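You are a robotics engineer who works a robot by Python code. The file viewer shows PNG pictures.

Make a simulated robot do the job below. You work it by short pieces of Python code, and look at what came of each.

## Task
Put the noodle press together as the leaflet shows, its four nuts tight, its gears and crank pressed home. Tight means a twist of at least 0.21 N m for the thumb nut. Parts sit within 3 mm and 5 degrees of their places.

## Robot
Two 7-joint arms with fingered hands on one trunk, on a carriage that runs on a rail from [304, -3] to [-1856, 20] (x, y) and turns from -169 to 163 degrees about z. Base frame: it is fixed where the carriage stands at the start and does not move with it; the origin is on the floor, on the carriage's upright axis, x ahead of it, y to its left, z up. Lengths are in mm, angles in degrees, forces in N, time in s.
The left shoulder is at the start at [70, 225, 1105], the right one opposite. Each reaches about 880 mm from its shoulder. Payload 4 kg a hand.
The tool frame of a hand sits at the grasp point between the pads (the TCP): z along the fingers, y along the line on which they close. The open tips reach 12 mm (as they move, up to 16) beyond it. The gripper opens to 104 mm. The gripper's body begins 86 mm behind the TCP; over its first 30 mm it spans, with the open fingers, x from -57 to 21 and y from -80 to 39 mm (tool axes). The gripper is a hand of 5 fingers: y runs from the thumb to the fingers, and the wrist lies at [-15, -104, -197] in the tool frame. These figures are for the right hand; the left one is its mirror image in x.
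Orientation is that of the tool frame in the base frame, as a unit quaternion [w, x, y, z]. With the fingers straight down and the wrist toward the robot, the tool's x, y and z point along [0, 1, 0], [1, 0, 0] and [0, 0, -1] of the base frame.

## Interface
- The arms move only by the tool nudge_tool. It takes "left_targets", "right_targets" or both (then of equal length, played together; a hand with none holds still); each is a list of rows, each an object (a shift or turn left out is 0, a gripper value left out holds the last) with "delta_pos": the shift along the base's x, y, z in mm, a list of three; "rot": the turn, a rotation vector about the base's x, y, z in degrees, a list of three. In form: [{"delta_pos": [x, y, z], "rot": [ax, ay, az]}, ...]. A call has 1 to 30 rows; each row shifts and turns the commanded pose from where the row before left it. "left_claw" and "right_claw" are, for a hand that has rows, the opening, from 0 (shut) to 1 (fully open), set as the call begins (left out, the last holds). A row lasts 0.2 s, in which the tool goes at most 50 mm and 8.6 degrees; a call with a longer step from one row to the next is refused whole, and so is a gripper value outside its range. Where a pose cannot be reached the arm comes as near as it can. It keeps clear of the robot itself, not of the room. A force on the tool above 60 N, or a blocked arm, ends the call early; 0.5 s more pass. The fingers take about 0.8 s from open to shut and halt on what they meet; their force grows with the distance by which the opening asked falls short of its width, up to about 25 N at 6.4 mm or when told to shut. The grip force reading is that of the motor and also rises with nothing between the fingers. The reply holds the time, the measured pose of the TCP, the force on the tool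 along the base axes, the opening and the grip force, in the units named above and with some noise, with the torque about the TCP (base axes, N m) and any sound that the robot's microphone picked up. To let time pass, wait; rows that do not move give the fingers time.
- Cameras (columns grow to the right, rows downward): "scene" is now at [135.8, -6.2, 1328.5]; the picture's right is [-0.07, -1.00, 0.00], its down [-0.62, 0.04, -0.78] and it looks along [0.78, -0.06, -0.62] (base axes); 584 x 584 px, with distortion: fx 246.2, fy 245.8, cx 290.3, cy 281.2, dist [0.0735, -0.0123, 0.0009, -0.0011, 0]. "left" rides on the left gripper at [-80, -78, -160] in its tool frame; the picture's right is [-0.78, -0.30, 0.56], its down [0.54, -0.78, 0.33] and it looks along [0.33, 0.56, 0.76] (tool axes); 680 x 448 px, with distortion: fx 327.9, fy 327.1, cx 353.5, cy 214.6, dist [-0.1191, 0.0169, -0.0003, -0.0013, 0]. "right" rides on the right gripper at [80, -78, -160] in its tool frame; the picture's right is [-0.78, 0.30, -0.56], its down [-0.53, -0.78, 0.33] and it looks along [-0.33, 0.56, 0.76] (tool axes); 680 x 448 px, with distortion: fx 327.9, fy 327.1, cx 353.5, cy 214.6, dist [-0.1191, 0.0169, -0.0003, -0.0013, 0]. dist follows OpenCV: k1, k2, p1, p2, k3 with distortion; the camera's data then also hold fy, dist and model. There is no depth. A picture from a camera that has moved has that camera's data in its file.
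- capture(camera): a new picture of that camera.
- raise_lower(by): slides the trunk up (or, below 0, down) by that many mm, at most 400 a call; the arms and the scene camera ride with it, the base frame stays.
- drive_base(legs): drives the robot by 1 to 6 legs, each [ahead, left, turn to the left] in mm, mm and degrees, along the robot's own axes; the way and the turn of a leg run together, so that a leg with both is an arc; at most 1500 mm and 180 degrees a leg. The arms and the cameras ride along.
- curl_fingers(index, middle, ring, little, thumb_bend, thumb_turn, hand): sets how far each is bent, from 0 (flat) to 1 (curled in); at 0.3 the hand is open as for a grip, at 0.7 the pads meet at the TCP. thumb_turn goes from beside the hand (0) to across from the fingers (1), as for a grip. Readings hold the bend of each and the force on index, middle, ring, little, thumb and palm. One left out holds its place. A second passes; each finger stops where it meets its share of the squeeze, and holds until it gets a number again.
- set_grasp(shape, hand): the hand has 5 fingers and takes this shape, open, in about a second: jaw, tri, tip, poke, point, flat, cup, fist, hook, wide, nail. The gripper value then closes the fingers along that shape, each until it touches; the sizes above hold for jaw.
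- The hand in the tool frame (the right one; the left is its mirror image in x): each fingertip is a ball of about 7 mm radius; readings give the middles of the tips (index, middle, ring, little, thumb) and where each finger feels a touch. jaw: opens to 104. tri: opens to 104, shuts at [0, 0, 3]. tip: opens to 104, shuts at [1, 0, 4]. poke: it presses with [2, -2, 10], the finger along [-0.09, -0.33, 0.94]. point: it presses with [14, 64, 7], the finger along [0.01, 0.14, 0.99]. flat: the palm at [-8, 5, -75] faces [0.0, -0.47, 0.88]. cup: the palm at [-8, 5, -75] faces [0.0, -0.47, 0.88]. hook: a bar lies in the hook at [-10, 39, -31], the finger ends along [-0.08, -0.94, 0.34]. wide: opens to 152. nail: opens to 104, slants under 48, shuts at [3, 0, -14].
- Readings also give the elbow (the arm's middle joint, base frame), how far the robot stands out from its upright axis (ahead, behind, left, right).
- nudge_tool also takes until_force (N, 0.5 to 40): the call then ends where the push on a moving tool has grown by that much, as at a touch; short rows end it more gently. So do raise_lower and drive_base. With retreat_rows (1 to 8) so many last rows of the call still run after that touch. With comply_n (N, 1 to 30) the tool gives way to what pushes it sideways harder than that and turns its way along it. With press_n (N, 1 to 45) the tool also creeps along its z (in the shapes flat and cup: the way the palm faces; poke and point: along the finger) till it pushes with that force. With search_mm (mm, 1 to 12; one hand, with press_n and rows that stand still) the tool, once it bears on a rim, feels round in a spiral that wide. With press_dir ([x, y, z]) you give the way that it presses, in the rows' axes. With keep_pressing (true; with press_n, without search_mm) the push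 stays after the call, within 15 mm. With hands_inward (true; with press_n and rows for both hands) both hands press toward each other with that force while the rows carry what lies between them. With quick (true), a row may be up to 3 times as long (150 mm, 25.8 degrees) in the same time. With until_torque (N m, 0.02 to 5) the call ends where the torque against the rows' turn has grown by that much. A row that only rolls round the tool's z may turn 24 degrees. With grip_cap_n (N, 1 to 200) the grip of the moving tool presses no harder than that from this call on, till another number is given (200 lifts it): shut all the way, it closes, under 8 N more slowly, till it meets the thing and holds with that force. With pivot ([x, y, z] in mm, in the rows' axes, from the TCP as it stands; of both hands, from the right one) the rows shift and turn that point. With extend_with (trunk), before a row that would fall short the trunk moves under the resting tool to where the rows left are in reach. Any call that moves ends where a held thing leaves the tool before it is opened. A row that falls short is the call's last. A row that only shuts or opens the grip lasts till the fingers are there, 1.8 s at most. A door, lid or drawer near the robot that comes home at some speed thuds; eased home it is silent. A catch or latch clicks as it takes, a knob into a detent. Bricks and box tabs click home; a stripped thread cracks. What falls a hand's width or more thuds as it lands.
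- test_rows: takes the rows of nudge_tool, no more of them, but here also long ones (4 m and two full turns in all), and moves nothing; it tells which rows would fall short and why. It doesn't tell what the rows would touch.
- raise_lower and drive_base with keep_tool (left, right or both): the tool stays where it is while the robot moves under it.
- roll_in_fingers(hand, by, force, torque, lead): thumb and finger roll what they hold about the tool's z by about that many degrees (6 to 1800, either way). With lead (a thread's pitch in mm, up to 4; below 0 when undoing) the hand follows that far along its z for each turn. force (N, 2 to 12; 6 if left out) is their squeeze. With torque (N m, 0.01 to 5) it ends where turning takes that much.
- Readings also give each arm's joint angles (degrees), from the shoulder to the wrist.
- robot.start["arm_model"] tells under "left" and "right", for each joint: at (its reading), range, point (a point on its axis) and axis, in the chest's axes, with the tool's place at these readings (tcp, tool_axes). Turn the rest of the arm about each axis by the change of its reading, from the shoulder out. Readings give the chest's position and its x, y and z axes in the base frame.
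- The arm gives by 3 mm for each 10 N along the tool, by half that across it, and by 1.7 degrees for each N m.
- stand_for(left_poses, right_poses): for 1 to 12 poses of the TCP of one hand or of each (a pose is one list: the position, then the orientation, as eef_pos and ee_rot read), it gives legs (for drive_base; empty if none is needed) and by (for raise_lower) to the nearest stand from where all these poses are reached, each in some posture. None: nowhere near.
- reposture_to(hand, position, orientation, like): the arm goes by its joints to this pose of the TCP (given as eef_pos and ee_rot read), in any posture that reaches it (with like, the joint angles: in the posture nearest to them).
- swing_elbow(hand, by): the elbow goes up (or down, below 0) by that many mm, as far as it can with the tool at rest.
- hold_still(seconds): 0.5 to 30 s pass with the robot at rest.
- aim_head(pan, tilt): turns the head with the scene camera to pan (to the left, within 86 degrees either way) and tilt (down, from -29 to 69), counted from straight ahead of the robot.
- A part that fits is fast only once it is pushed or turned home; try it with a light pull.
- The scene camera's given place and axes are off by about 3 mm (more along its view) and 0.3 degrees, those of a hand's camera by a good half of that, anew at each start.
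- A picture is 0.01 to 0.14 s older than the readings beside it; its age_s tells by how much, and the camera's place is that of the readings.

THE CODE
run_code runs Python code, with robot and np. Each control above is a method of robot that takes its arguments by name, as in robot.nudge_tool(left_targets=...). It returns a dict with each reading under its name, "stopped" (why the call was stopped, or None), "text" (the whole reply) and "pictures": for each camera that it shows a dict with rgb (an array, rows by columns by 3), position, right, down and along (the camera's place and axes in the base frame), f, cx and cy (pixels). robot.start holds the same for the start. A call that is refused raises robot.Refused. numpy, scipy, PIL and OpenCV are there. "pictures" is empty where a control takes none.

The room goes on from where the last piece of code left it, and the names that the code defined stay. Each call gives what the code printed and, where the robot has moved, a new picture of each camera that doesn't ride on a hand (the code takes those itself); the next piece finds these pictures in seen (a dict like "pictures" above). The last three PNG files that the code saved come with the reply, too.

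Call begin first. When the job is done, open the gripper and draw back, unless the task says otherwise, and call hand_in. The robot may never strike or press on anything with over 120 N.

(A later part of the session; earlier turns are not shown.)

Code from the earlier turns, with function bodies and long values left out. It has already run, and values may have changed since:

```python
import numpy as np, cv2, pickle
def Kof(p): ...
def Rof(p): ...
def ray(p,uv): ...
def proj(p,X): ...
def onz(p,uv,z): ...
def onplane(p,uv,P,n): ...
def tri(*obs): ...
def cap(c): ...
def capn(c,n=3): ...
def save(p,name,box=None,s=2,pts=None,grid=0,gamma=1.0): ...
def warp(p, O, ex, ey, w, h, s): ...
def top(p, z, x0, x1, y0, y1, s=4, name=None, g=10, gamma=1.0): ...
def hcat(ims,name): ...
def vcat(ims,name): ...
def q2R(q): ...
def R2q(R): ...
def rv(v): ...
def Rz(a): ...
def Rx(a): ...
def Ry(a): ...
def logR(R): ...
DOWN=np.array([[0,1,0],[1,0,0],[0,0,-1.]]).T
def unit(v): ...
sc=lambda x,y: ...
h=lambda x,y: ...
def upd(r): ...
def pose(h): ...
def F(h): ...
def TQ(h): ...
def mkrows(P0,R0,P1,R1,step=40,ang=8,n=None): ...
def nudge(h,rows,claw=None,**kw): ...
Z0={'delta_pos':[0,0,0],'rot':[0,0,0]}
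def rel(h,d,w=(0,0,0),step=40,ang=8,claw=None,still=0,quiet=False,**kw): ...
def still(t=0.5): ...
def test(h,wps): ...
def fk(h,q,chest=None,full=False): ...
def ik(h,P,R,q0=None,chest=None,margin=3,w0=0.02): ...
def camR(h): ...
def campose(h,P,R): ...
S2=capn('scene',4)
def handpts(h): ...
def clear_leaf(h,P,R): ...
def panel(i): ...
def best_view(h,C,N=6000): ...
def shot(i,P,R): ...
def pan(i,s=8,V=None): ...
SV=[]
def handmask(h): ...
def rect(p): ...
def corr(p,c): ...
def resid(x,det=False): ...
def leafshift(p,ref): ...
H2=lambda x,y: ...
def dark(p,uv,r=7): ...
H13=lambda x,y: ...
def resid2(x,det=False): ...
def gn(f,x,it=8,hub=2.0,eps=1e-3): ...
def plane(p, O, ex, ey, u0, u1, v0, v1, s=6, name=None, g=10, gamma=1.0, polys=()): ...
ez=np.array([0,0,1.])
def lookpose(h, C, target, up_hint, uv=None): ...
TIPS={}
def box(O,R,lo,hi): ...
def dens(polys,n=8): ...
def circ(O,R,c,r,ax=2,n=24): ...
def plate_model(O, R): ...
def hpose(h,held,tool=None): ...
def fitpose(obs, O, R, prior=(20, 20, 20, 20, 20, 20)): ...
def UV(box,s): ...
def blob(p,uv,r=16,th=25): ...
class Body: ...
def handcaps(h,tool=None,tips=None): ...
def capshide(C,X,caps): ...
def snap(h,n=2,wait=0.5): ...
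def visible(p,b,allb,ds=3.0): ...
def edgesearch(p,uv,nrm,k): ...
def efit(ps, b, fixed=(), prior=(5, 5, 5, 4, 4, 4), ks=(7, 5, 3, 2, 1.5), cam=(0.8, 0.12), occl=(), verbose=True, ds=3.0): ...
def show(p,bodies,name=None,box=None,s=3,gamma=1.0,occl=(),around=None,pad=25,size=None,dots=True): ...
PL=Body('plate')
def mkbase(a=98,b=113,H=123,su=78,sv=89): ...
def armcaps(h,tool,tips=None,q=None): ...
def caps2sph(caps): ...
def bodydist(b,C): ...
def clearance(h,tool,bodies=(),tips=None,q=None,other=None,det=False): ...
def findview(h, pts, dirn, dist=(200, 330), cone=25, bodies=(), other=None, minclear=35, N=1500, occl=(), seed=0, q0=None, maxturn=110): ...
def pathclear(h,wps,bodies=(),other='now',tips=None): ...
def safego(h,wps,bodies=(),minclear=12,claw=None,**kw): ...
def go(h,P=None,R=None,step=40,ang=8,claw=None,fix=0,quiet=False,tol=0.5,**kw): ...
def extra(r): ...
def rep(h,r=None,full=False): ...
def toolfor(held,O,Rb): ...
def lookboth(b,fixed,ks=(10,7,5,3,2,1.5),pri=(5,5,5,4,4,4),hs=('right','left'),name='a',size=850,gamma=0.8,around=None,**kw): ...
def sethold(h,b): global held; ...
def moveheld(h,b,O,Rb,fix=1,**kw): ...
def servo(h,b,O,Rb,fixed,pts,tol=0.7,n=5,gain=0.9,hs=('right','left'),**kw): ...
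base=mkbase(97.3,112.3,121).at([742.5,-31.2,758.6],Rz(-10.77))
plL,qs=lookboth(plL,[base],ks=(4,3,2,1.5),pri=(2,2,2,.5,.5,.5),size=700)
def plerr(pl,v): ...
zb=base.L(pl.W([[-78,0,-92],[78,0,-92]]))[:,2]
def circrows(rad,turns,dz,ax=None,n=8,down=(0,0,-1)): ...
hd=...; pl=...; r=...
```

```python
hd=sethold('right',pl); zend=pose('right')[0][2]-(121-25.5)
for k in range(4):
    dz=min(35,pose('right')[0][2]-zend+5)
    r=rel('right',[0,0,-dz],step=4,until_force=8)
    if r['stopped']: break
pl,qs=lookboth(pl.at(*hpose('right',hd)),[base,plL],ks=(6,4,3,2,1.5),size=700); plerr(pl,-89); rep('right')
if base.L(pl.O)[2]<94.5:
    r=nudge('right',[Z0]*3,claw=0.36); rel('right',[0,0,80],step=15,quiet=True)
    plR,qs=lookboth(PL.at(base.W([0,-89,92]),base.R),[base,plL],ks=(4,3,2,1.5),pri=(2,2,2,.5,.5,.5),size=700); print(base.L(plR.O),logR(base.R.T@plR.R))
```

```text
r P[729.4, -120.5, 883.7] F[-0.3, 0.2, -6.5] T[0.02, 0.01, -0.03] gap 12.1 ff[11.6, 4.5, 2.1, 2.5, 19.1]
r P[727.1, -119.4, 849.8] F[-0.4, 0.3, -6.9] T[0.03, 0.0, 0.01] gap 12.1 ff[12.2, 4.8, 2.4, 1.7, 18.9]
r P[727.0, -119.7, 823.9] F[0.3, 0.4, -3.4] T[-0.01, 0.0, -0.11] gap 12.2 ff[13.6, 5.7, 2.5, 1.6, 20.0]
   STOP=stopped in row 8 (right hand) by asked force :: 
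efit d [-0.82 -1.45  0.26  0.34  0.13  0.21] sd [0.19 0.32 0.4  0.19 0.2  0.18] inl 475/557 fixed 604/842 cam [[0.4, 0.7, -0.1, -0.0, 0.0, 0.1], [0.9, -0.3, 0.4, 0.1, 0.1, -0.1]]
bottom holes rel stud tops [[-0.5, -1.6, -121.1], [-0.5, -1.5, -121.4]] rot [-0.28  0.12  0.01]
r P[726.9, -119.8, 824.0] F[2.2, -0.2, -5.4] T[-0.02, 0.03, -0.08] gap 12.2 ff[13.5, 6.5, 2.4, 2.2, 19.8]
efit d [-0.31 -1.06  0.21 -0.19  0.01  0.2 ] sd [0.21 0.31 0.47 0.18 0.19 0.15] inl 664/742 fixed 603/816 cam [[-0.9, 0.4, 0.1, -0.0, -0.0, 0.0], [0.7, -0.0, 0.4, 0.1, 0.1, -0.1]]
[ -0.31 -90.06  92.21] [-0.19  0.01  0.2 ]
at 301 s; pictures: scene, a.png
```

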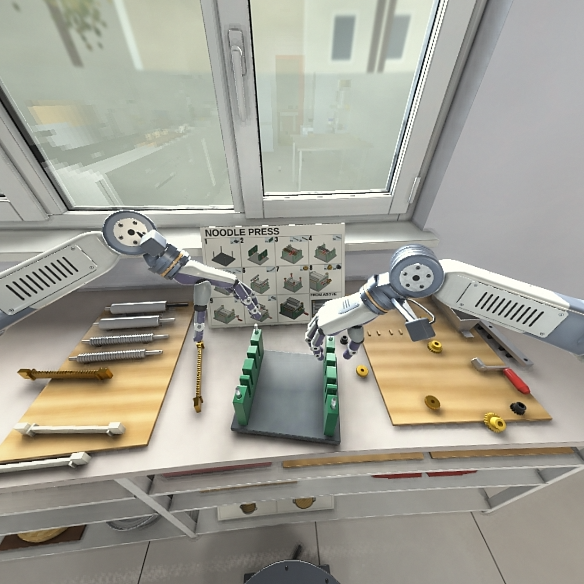

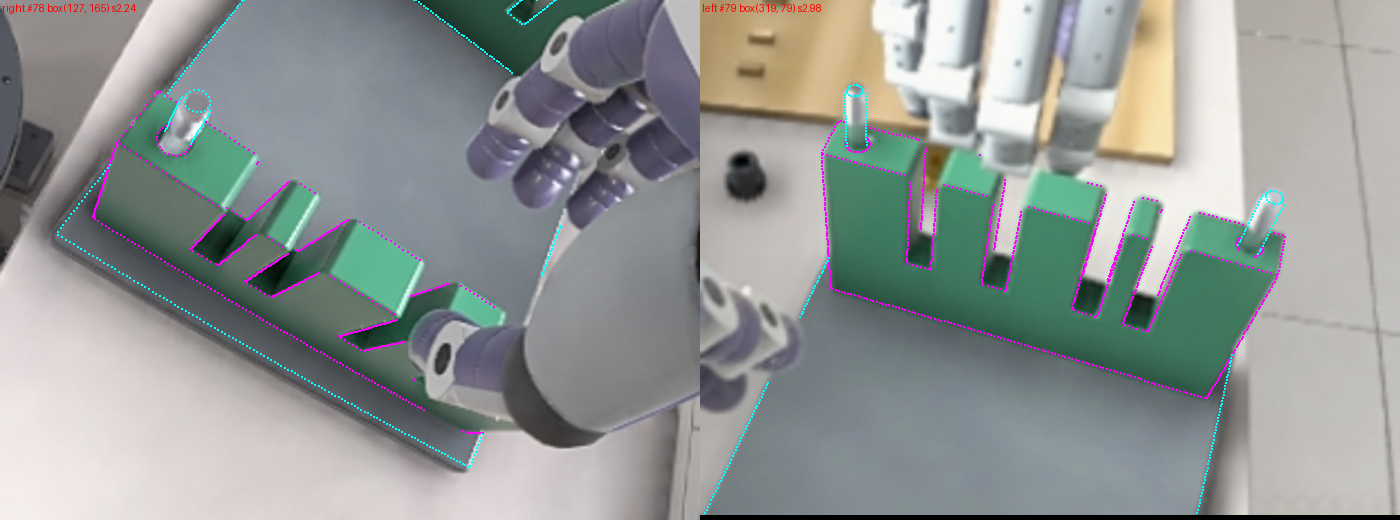

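```python
safego('right',[([720,-220,980],Rz(40)@DOWN)],[base,plL,plR])
FIX=[base,plL,plR]
safego('left',[([790,230,960],Rz(-30)@DOWN),([810,260,845],Rz(-60)@DOWN)],FIX); c1=snap('left',3)
safego('left',[([720,440,850],DOWN)],FIX); c2=snap('left',3)
safego('left',[([850,560,850],DOWN)],FIX); c3=snap('left',3)
save(c1,'a',(300,0,680,448),3,grid=20);save(c2,'b',(300,0,680,448),3,grid=20);save(c3,'c',(300,0,680,448),3,grid=20)
```

```text
path {'base': 47.4, 'plate': 53.9} ikerr 0.0 q [ 80.  74. -64. 133.  88. -69.  19.]
path {'leftparts': 41.1} ikerr 0.0 q [ 66.  69. -72. 106.  98. -55. -29.]
path {'leftparts': 40.3} ikerr 0.0 q [ 63. 103. -78. 125.  66. -42.  34.]
path {'leftparts': 46.1} ikerr 0.0 q [ 64.  84. -70.  84.  88. -47.   0.]
at 311 s; pictures: scene, a.png, b.png, c.png
```

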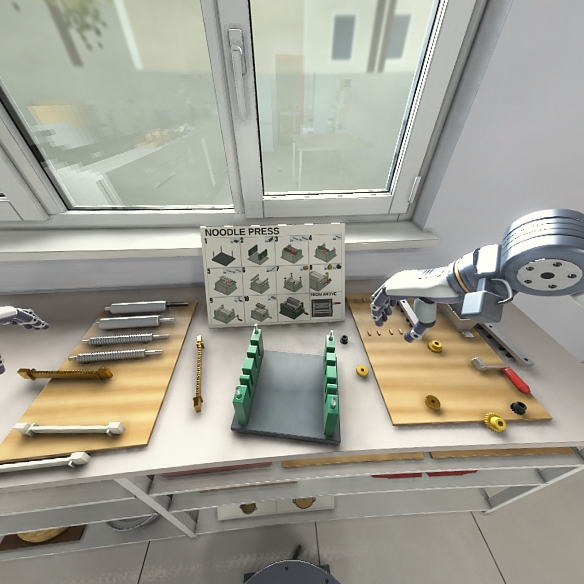

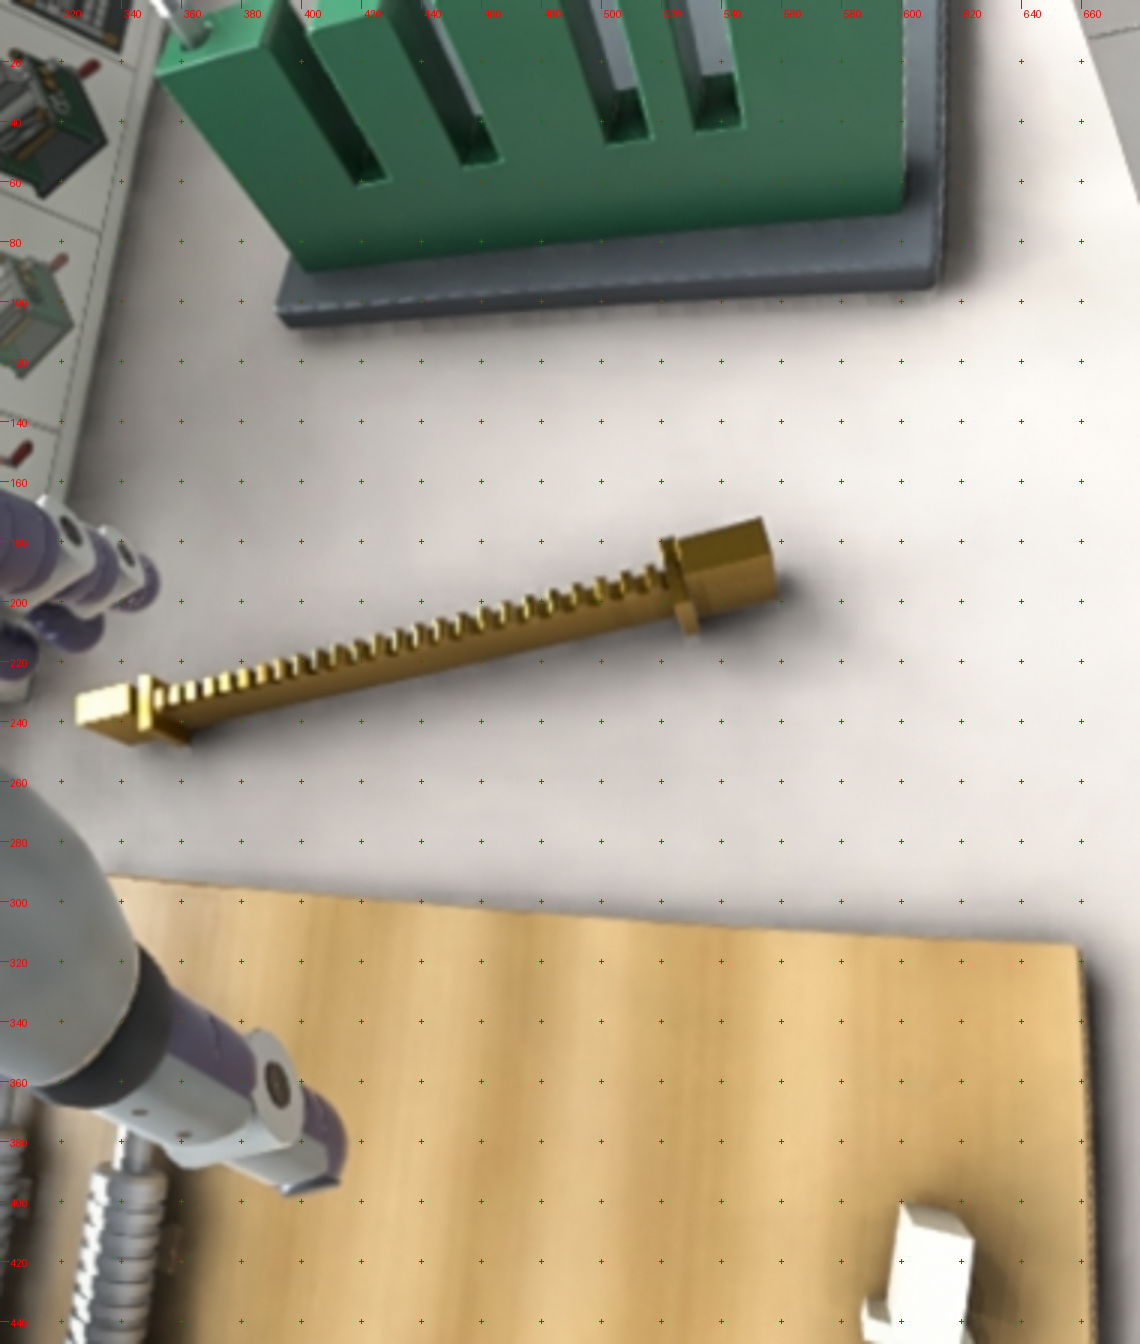

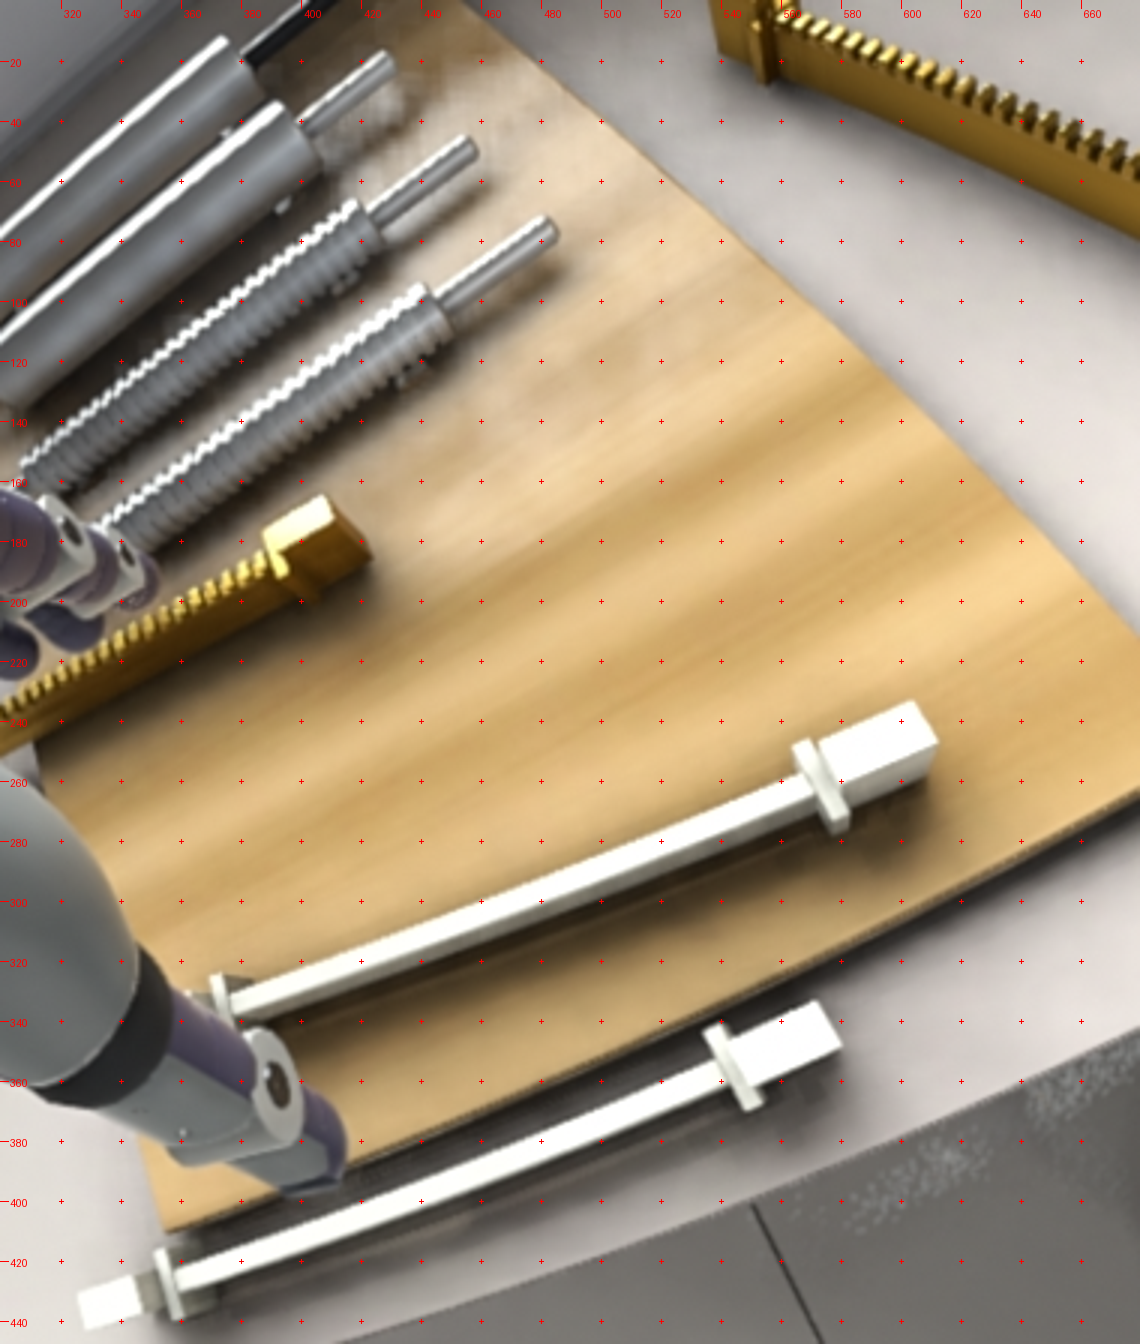

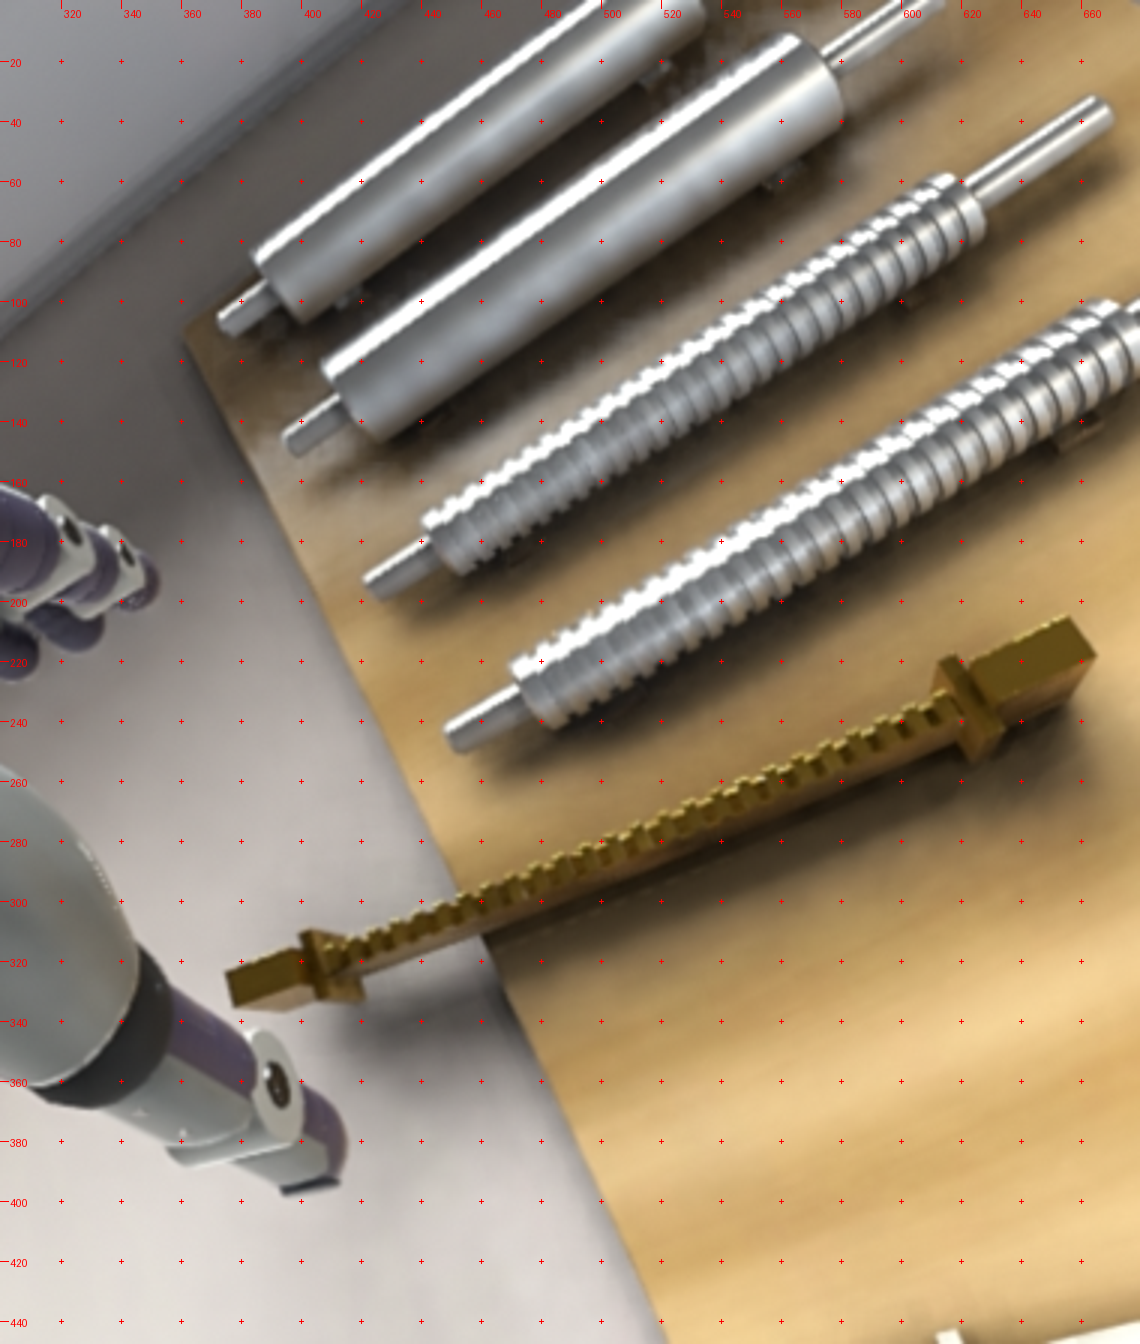

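```python
u=UV((300,0),3)
a1=tri((c1,u(762,517)),(SV[11],H2(1359,728))); a2=tri((c1,u(771,553)),(SV[11],H2(1333,746)))
b1=tri((c1,u(77,697)),(SV[11],H2(979,350)),(SV[0],H2(167,66))); b2=tri((c1,u(77,725)),(SV[11],H2(963,362)),(SV[0],H2(151,56)))
print(a1,a2,b1,b2,sep='\n')
A=(a1[0]+a2[0])/2;B=(b1[0]+b2[0])/2; Oc=(A+B)/2; e=B-A; print(np.linalg.norm(e)); e[2]=0; e=unit(e); n=np.cross(ez,e)
vcat([plane(c1,Oc,e,n,-110,110,-15,15,7),plane(SV[11],Oc,e,n,-110,110,-15,15,7),plane(SV[6],Oc-n*4,e,ez,-110,110,-40,8,7),plane(SV[17],Oc+n*4,e,ez,-110,110,-40,8,7),plane(SV[7],Oc-n*4,e,ez,-110,110,-40,8,7)],'a')
print(Oc,e)
```

```text
(array([713.22, 171.64, 767.95]), array([0.59, 0.71]))
(array([711.87, 181.8 , 769.88]), array([0.59, 0.69]))
(array([907.96, 207.63, 769.42]), array([0.88, 0.92, 0.94]))
(array([906.78, 216.86, 769.61]), array([0.64, 1.21, 0.66]))
198.03192457431032
[809.96 194.48 769.21] [0.98 0.18 0.  ]
at 311 s; pictures: a.png
```

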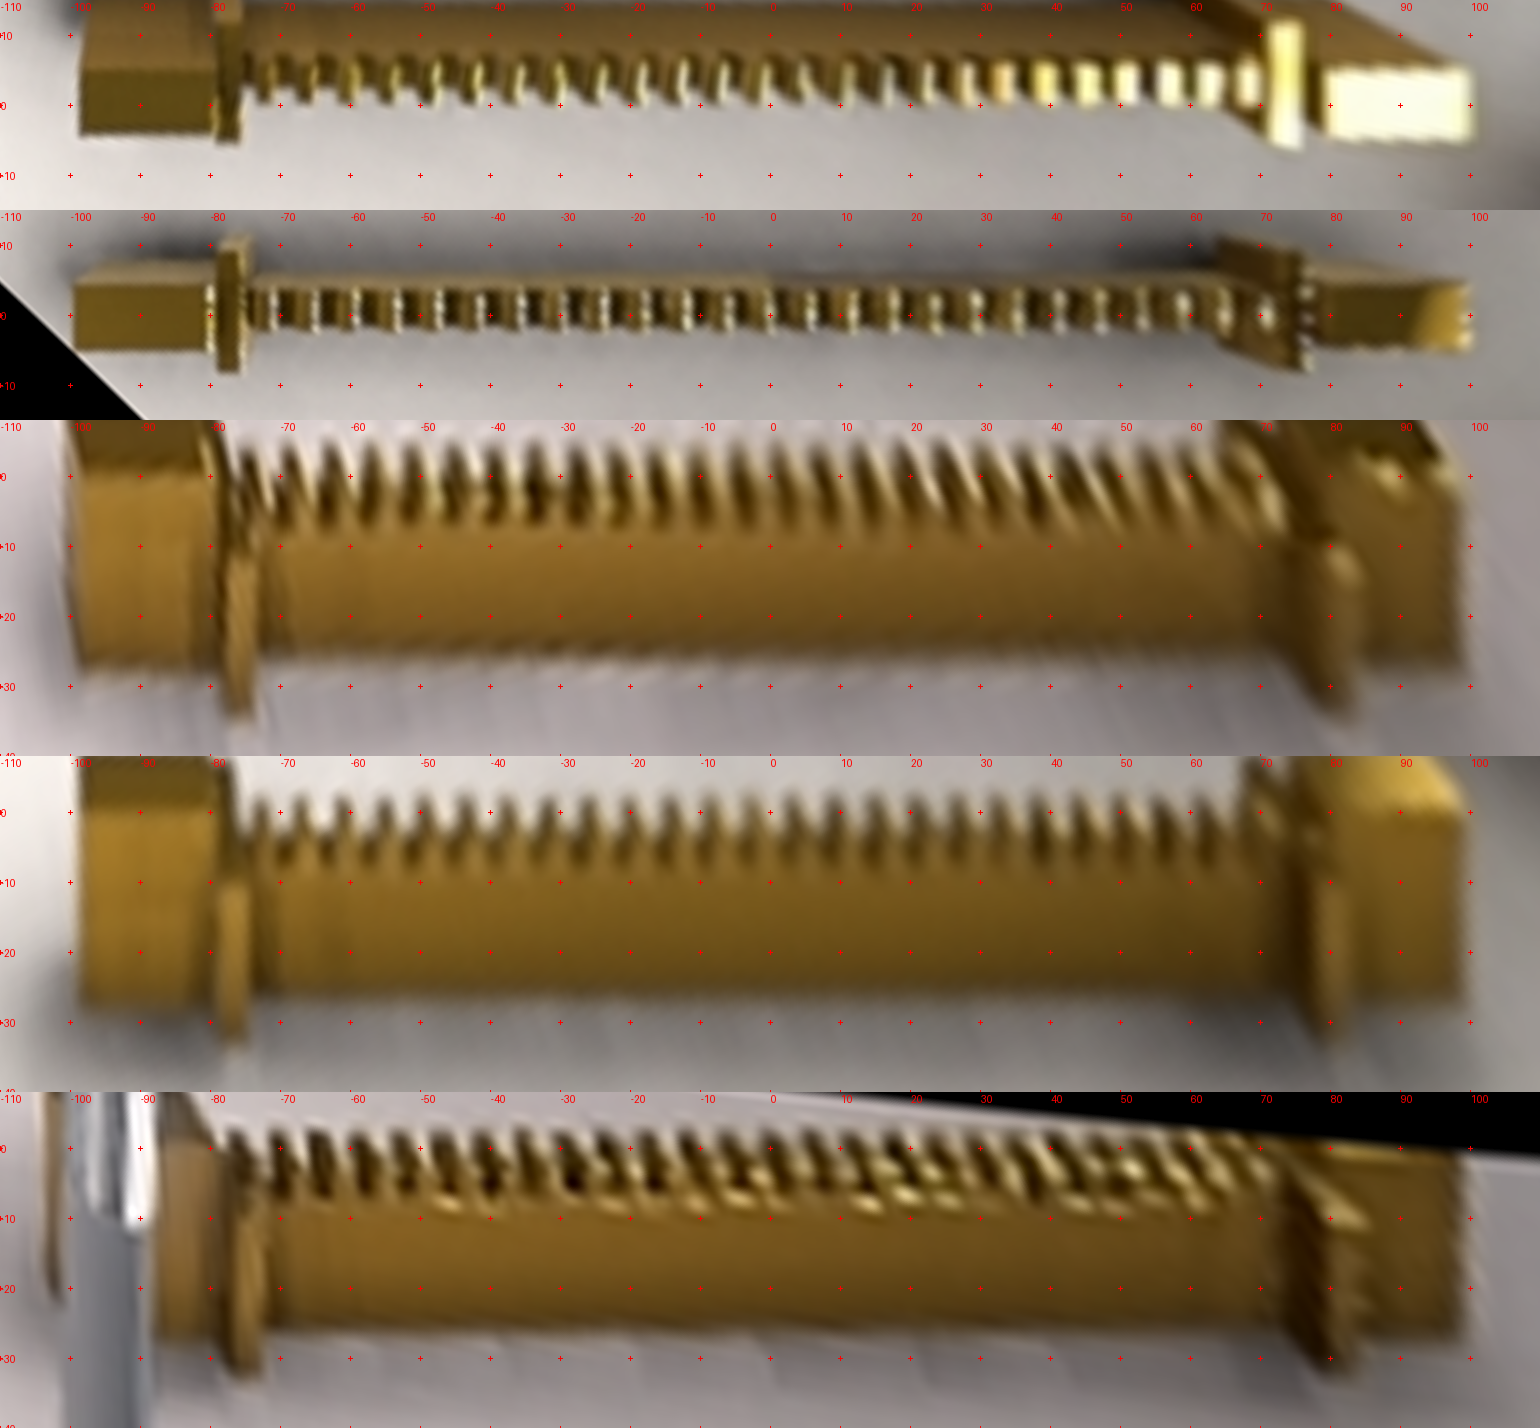

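```python
def mkcomb(name,hb=23,top_edges=False,hc=22):
    # origin: middle of the bottom; long axis is y
    B=Body(name)
    for s_u in(-1,1):
        B.box([-4.9,min(s_u*79,s_u*99),0],[4.9,max(s_u*79,s_u*99),26])
        B.box([-9,min(s_u*75,s_u*79),0],[9,max(s_u*75,s_u*79),hc])
    B.box([-3,-75,0],[3,75,hb-(0 if top_edges else 3)],top_edges)
    if not top_edges:
        for x in(-3,3): B.seg([x,-75,0],[x,75,0])
    return B
CB=mkcomb('comb')
def frame(A,B,z): 
    A=np.array(A,float);B=np.array(B,float); e=B-A; e[2]=0; e=unit(e); O=(A+B)/2; O[2]=z; return O,np.array([np.cross(e,ez),e,ez]).T
comb1,qs=efit([c1,SV[11],SV[6],SV[17],SV[14]],CB.at(*frame(B,A,743.5)),prior=(3,3,3,.2,.2,2),cam=(0.5,0.08),ks=(4,3,2,1.5)); print(comb1.O,logR(comb1.R))
i1=show(qs[0],[comb1],size=800)
A2=tri((c3,u(1082,636)),(SV[10],H2(1337,750)),(c2,u(331,505))); B2=tri((c3,u(229,989)),(SV[9],H2(672,461))); print(A2,B2)
comb2,qs=efit([c3,SV[10],SV[9],c2],CB.at(*frame(A2[0],B2[0],753.5)),prior=(3,3,3,1,1,2),cam=(0.5,0.08),ks=(5,4,3,2,1.5)); print(comb2.O,logR(comb2.R))
i2=show(qs[0],[comb2],size=800)
hcat([i1,i2],'a')
H13b=lambda x,y:np.array([(x-884)/1.3-.5,y/1.3-.5])
A3=tri((c2,u(921,712)),(SV[17],H13b(1567,233))); B3=tri((SV[9],H2(902,603)),(SV[17],H13b(1526,556))); print(A3,B3)
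A4=tri((c2,u(829,1023)),(SV[17],H13b(1642,302))); B4=tri((SV[9],H2(872,791)),(c2,u(82,1312))); print(A4,B4)
O,R=frame(A3[0],B3[0],753.5)
vcat([plane(SV[9],O-R[:,0]*3,R[:,1],ez,-110,110,-10,40,7),plane(SV[6],O-R[:,0]*3,R[:,1],ez,-110,110,-10,40,7),plane(S2,O-R[:,0]*3,R[:,1],ez,-110,110,-10,40,7),plane(c2,O+[0,0,26],R[:,1],-R[:,0],-110,110,-15,15,7)],'b')
```

```text
efit d [ 0.07  0.11 -1.43  0.01 -0.05 -0.02] sd [0.36 0.34 0.49 0.14 0.19 0.09] inl 808/1017 fixed 0/0 cam [[0.1, -0.2, -0.0, 0.0, 0.0, -0.0], [-0.2, 0.0, 0.1, 0.0, -0.0, 0.0], [0.0, 0.0, 0.0, -0.0, 0.0, 0.0], [0.1, 0.1, -0.0, -0.0, 0.0, 0.0], [-0.0, -0.1, -0.0, 0.0, -0.0, -0.0]]
[809.83 194.53 742.07] [  0.05  -0.03 100.31]
(array([814.74, 400.05, 779.31]), array([0.94, 1.21, 0.83])) (array([835.63, 595.8 , 781.97]), array([0.91, 0.62]))
efit d [-1.46  0.82  0.54 -0.29  1.21 -0.29] sd [0.37 0.35 0.52 0.29 0.46 0.11] inl 512/727 fixed 0/0 cam [[0.2, 0.4, -0.2, -0.1, 0.0, 0.0], [0.1, -0.6, 0.4, 0.1, -0.0, -0.0], [0.1, -0.0, -0.2, 0.0, 0.0, -0.0], [-0.4, 0.2, 0.1, -0.0, -0.1, 0.0]]
[823.81 498.89 754.04] [-0.23  1.22 -6.38]
(array([687.24, 314.58, 775.97]), array([2.1 , 1.53])) (array([700.91, 504.34, 815.93]), array([0.78, 0.97]))
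(array([645.  , 362.38, 766.6 ]), array([0.55, 0.44])) (array([647.6 , 562.3 , 768.05]), array([0.09, 0.09]))
at 311 s; pictures: a.png, b.png
```

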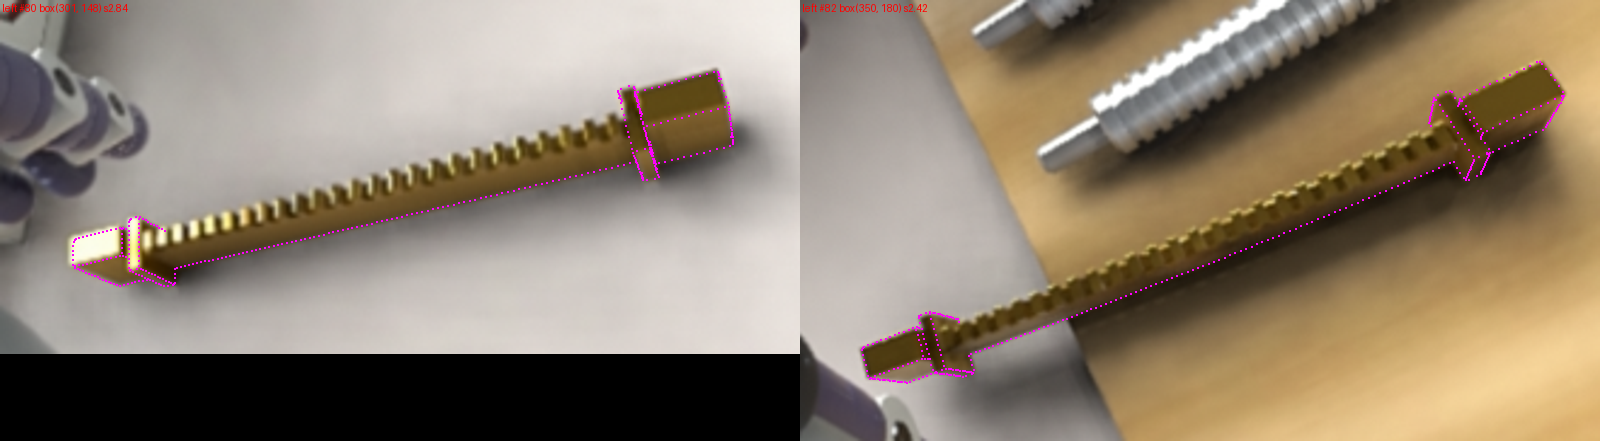

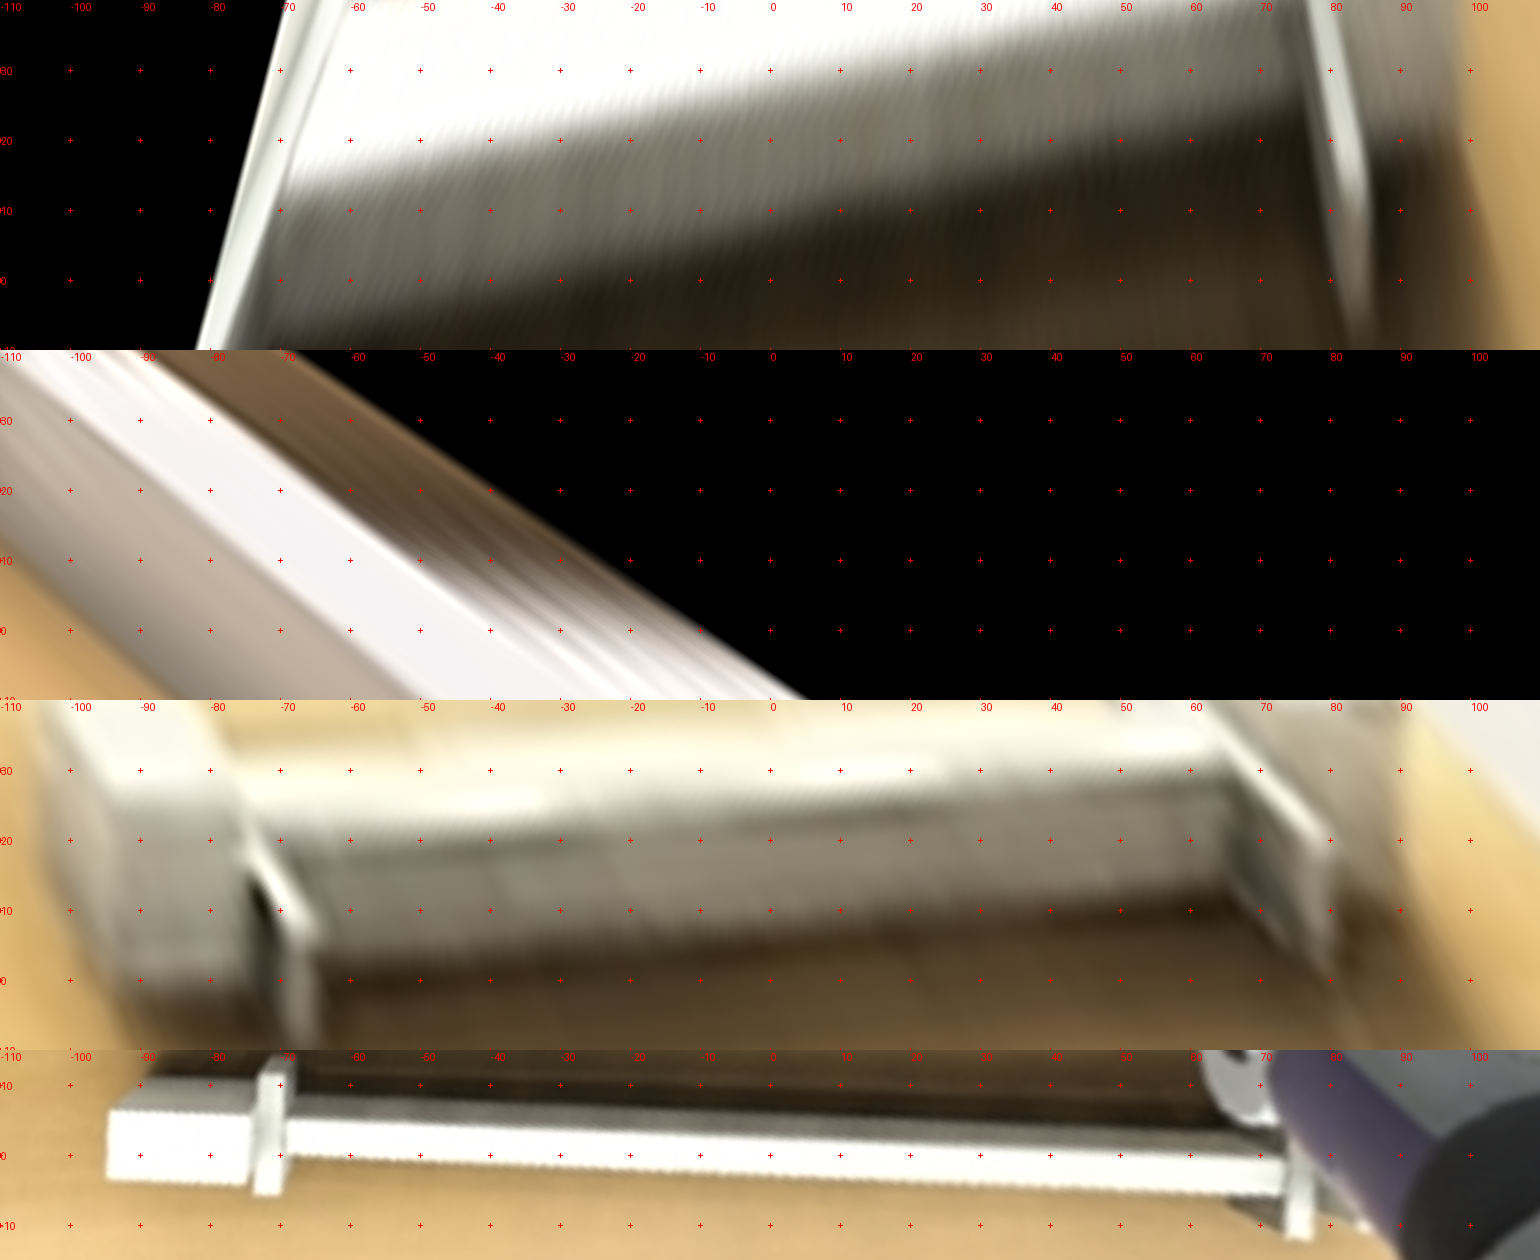

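```python
TZ=743.
A3=onz(c2,u(921,712),779.3); B3=onz(SV[9],H2(902,603),779.3); print(A3,B3,np.linalg.norm(A3-B3))
for hb in (12,14,16,18):
    SC=mkcomb('scraper',hb,True)
    scr1,qs=efit([c2,SV[9],SV[17],S2],SC.at(*frame(A3,B3,753.3)),prior=(3,3,1,.2,.2,2),cam=(0.7,0.1),ks=(4,3,2,1.5))
O,R=scr1.O,scr1.R
vcat([plane(qs[3],O-R[:,0]*3,R[:,1],ez,-110,110,-10,35,6),plane(qs[1],O-R[:,0]*3,R[:,1],ez,-110,110,-10,35,6),plane(qs[0],O+[0,0,26],R[:,1],-R[:,0],-110,110,-15,15,6)],'b')
```

```text
[687.81 314.85 779.3 ] [709.88 513.76 779.3 ] 200.1361994006261
efit d [-1.21 -0.45  1.07 -0.01  0.11 -0.13] sd [0.48 0.49 0.55 0.18 0.19 0.09] inl 714/1171 fixed 0/0 cam [[-0.2, -0.1, 0.3, -0.0, -0.0, -0.0], [0.0, -0.2, 0.2, 0.0, -0.0, -0.0], [0.3, -0.2, 0.2, 0.0, 0.0, 0.0], [-0.1, 0.3, -0.2, -0.1, -0.1, -0.0]]
efit d [-1.43 -0.43  0.75  0.02  0.2  -0.13] sd [0.48 0.49 0.55 0.18 0.19 0.09] inl 822/1169 fixed 0/0 cam [[-0.2, -0.2, 0.2, 0.0, -0.0, -0.0], [0.1, -0.3, 0.2, 0.0, -0.0, -0.0], [0.2, -0.1, 0.0, 0.0, 0.0, 0.0], [-0.1, 0.4, -0.2, -0.1, -0.1, -0.0]]
efit d [-1.59 -0.39  0.12  0.02  0.26 -0.11] sd [0.48 0.49 0.55 0.18 0.18 0.09] inl 955/1178 fixed 0/0 cam [[-0.2, -0.2, 0.3, 0.0, -0.0, -0.0], [0.0, -0.4, -0.0, 0.0, -0.0, -0.1], [0.2, -0.0, -0.1, 0.0, 0.0, 0.0], [-0.1, 0.4, -0.2, -0.1, -0.1, -0.0]]
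efit d [-1.72 -0.34 -0.63  0.02  0.15 -0.13] sd [0.48 0.49 0.56 0.18 0.18 0.09] inl 927/1187 fixed 0/0 cam [[-0.3, -0.2, 0.2, 0.0, -0.0, -0.0], [-0.0, -0.5, -0.2, 0.0, 0.0, -0.1], [0.2, -0.0, -0.1, 0.0, 0.0, 0.0], [-0.1, 0.3, -0.2, -0.1, -0.1, -0.0]]
at 311 s; pictures: b.png
```

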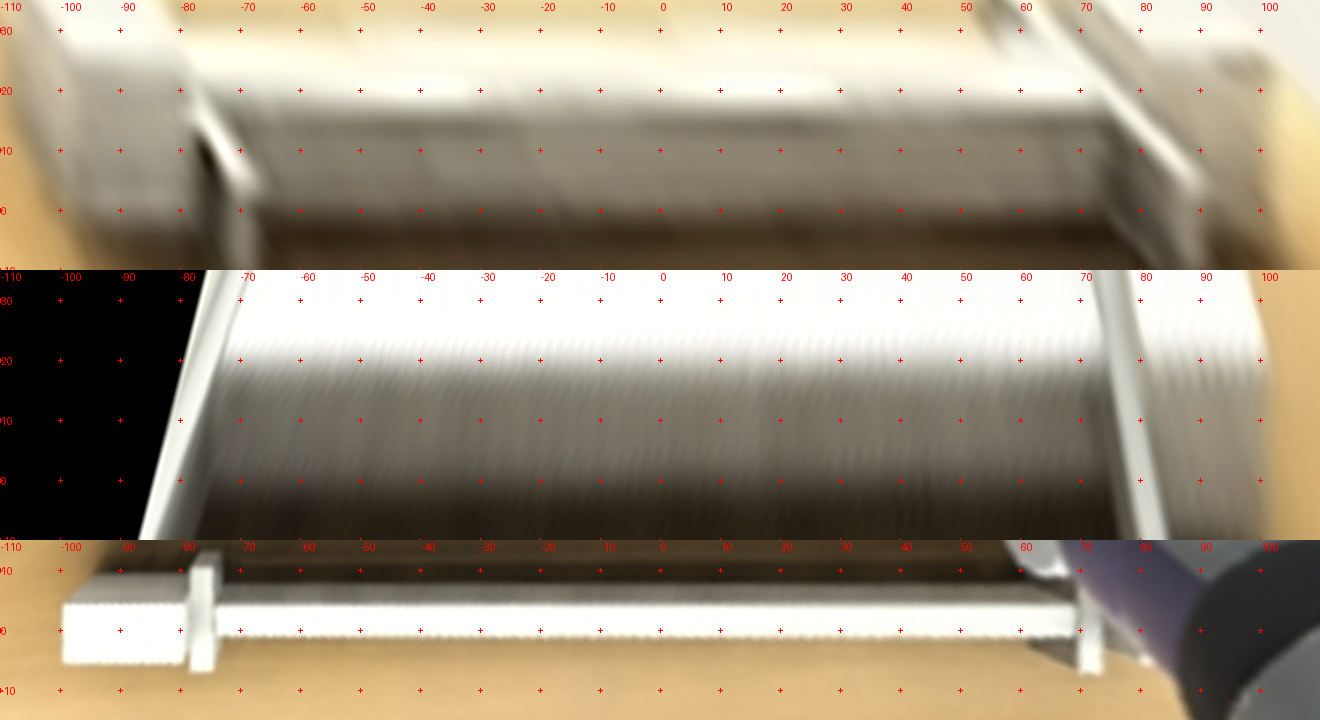

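```python
SC=mkcomb('scraper',16,True,hc=16)
scr1=SC.at(scr1.O,scr1.R)
upd(robot.set_grasp(shape='tri',hand='left'))
def grasppose(b,hz,y=0): # tool pose for a bar: closing along the body's x
    return b.W([0,y,hz]),b.R@DOWN
def level(b):
    a=np.degrees(np.arctan2(b.R[1,0],b.R[0,0])); return b.at(b.O,Rz(a))
scr1=level(scr1)
Pg,Rg=grasppose(scr1,13.5)
safego('left',[(Pg+[0,0,70],Rg)],FIX,claw=0.22)
go('left',Pg+[0,0,25],Rg,fix=1,step=15)
scr1,qs=lookboth(scr1,[],hs=('left',),ks=(5,3,2,1.5),pri=(3,3,0.7,.1,.1,2),cam=(0.01,0.01),name='a',size=1000); print(scr1.O,logR(scr1.R))
tg=SC.at(base.W([13,0,96]),base.R); Pt,Rt=grasppose(tg,13.5); qt=ik('left',Pt,Rt)[0]
oth=armcaps('left',(Pt,Rt),TIPS['tri',0.05]*[-1,1,1],q=qt)
tp=base.W([[u_,v_,96] for u_ in(-49,47) for v_ in(-95,90)])
vw=findview('right',tp,base.R@[0.5,-0.6,0.7],dist=(230,340),cone=40,bodies=FIX,other=oth,N=4000,minclear=45)
```

```text
path {'leftparts': 32.3} ikerr 0.0 q [ 58. 105. -78. 129.  64. -36.  33.]
l P[697.5, 415.4, 787.9] F[-0.6, -0.1, 0.3] T[0.02, -0.01, 0.03] gap 21.7 ff[0.0, 0.0, 0.0, 0.0, 0.0]
efit d [-0.04  0.03  0.04 -0.    0.02  0.16] sd [0.37 0.13 0.67 0.1  0.1  0.26] inl 135/203 fixed 0/0 cam [[0.0, 0.0, 0.0, 0.0, -0.0, -0.0]]
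[697.06 414.19 752.71] [ 0.    0.02 -6.3 ]
view [865. -97. 866.] rot [ 15.  -2. 107.] cam [ 839. -221. 1014.] q [ 68.  26. -60.  65. 112. -91. -71.] {'base': 57.7, 'plate': 48.2, 'other': 49.5}
at 316 s; pictures: scene, a.png
```

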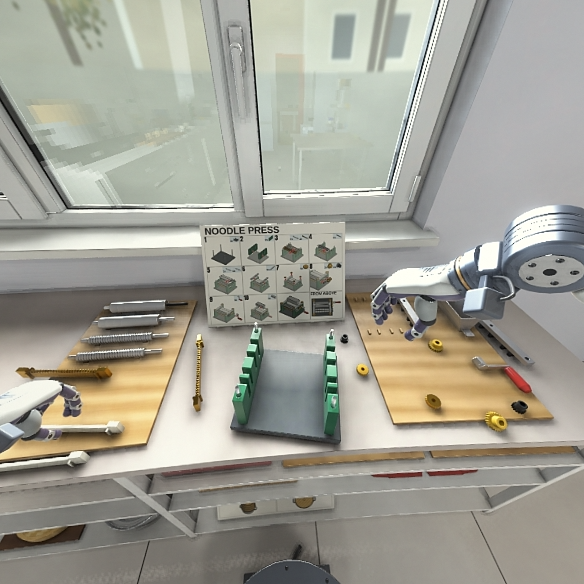

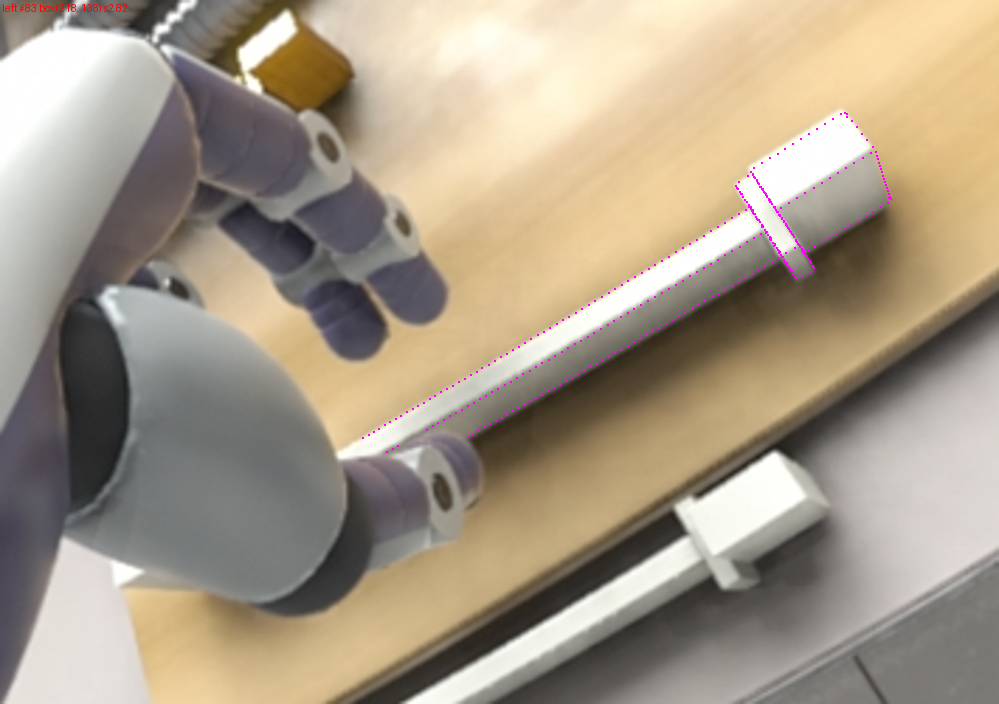

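```python
scr1=level(scr1)
Pg,Rg=grasppose(scr1,13.5)
go('left',Pg+[0,0,8],Rg,step=8,quiet=True)
r=go('left',Pg-[0,0,6],Rg,step=2,until_force=2.5)
zt=pose('left')[0][2]
r=go('left',[Pg[0],Pg[1],zt+1.5],Rg)
r=nudge('left',[Z0]*4,claw=0,grip_cap_n=12); rep('left',r,True)
hd=sethold('left',scr1)
r=rel('left',[0,0,40],step=6,still=1)
b,qs=lookboth(scr1.at(*hpose('left',hd)),[],hs=('left',),ks=(10,7,5,3,2,1.5),pri=(2,2,2,4,6,4),cam=(0.01,0.01),name='a',size=1000); print(b.L(pose('left')[0]),logR(b.R)); rep('left',full=True)
```

```text
l P[697.4, 413.8, 762.0] F[1.0, 0.0, 0.6] T[0.02, -0.01, -0.01] gap 21.7 ff[0.4, 0.0, 0.1, 0.0, 0.1]
   STOP=stopped in row 9 (left hand) by asked force :: 
l P[696.9, 413.9, 763.9] F[-0.2, -0.4, -0.6] T[0.04, 0.01, -0.01] gap 21.8 ff[0.0, 0.0, 0.0, 0.0, 0.0]
l P[696.9, 413.7, 764.0] F[-0.1, -0.4, 0.1] T[0.0, 0.0, 0.01] gap 0.0 ff[7.9, 5.0, 0.0, 0.0, 13.1]
   j[54.2, 99.2, -87.0, 124.5, 44.6, -29.3, 46.3] z[0.003, 0.006, -1.0] y[0.995, -0.105, 0.003] elbow[344.1, 562.9, 1120.7]
   tips[[-8.0, 3.3, 4.1], [9.5, 7.1, 3.0], [25.0, -7.4, -62.4], [35.6, -7.0, -68.5], [1.5, -11.4, 2.7]]
l P[696.6, 415.3, 803.9] F[0.2, 0.5, -0.7] T[0.04, -0.02, -0.02] gap 0.0 ff[8.3, 5.0, 0.1, 0.0, 13.3]
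efit d [-0.18  0.77 -0.21  0.21 -4.54  0.97] sd [0.98 0.43 1.82 1.94 2.37 0.95] inl 26/186 fixed 0/0 cam [[0.0, -0.0, -0.0, 0.0, 0.0, -0.0]]
[ 1.24 -1.21 11.24] [ 0.04 -4.47 -5.33]
l P[696.9, 415.3, 803.7] F[0.2, 0.1, -0.2] T[-0.01, 0.03, 0.0] gap 0.0 ff[8.3, 5.0, 0.0, 0.1, 13.1]
   j[54.8, 102.8, -80.9, 127.4, 55.1, -32.8, 38.8] z[0.004, 0.004, -1.0] y[0.995, -0.105, 0.004] elbow[326.5, 559.5, 1136.0]
   tips[[-8.0, 3.3, 4.1], [9.5, 7.1, 3.0], [24.9, -4.9, -65.0], [36.8, -6.0, -70.3], [0.8, -10.7, 2.1]]
at 324 s; pictures: scene, a.png
```

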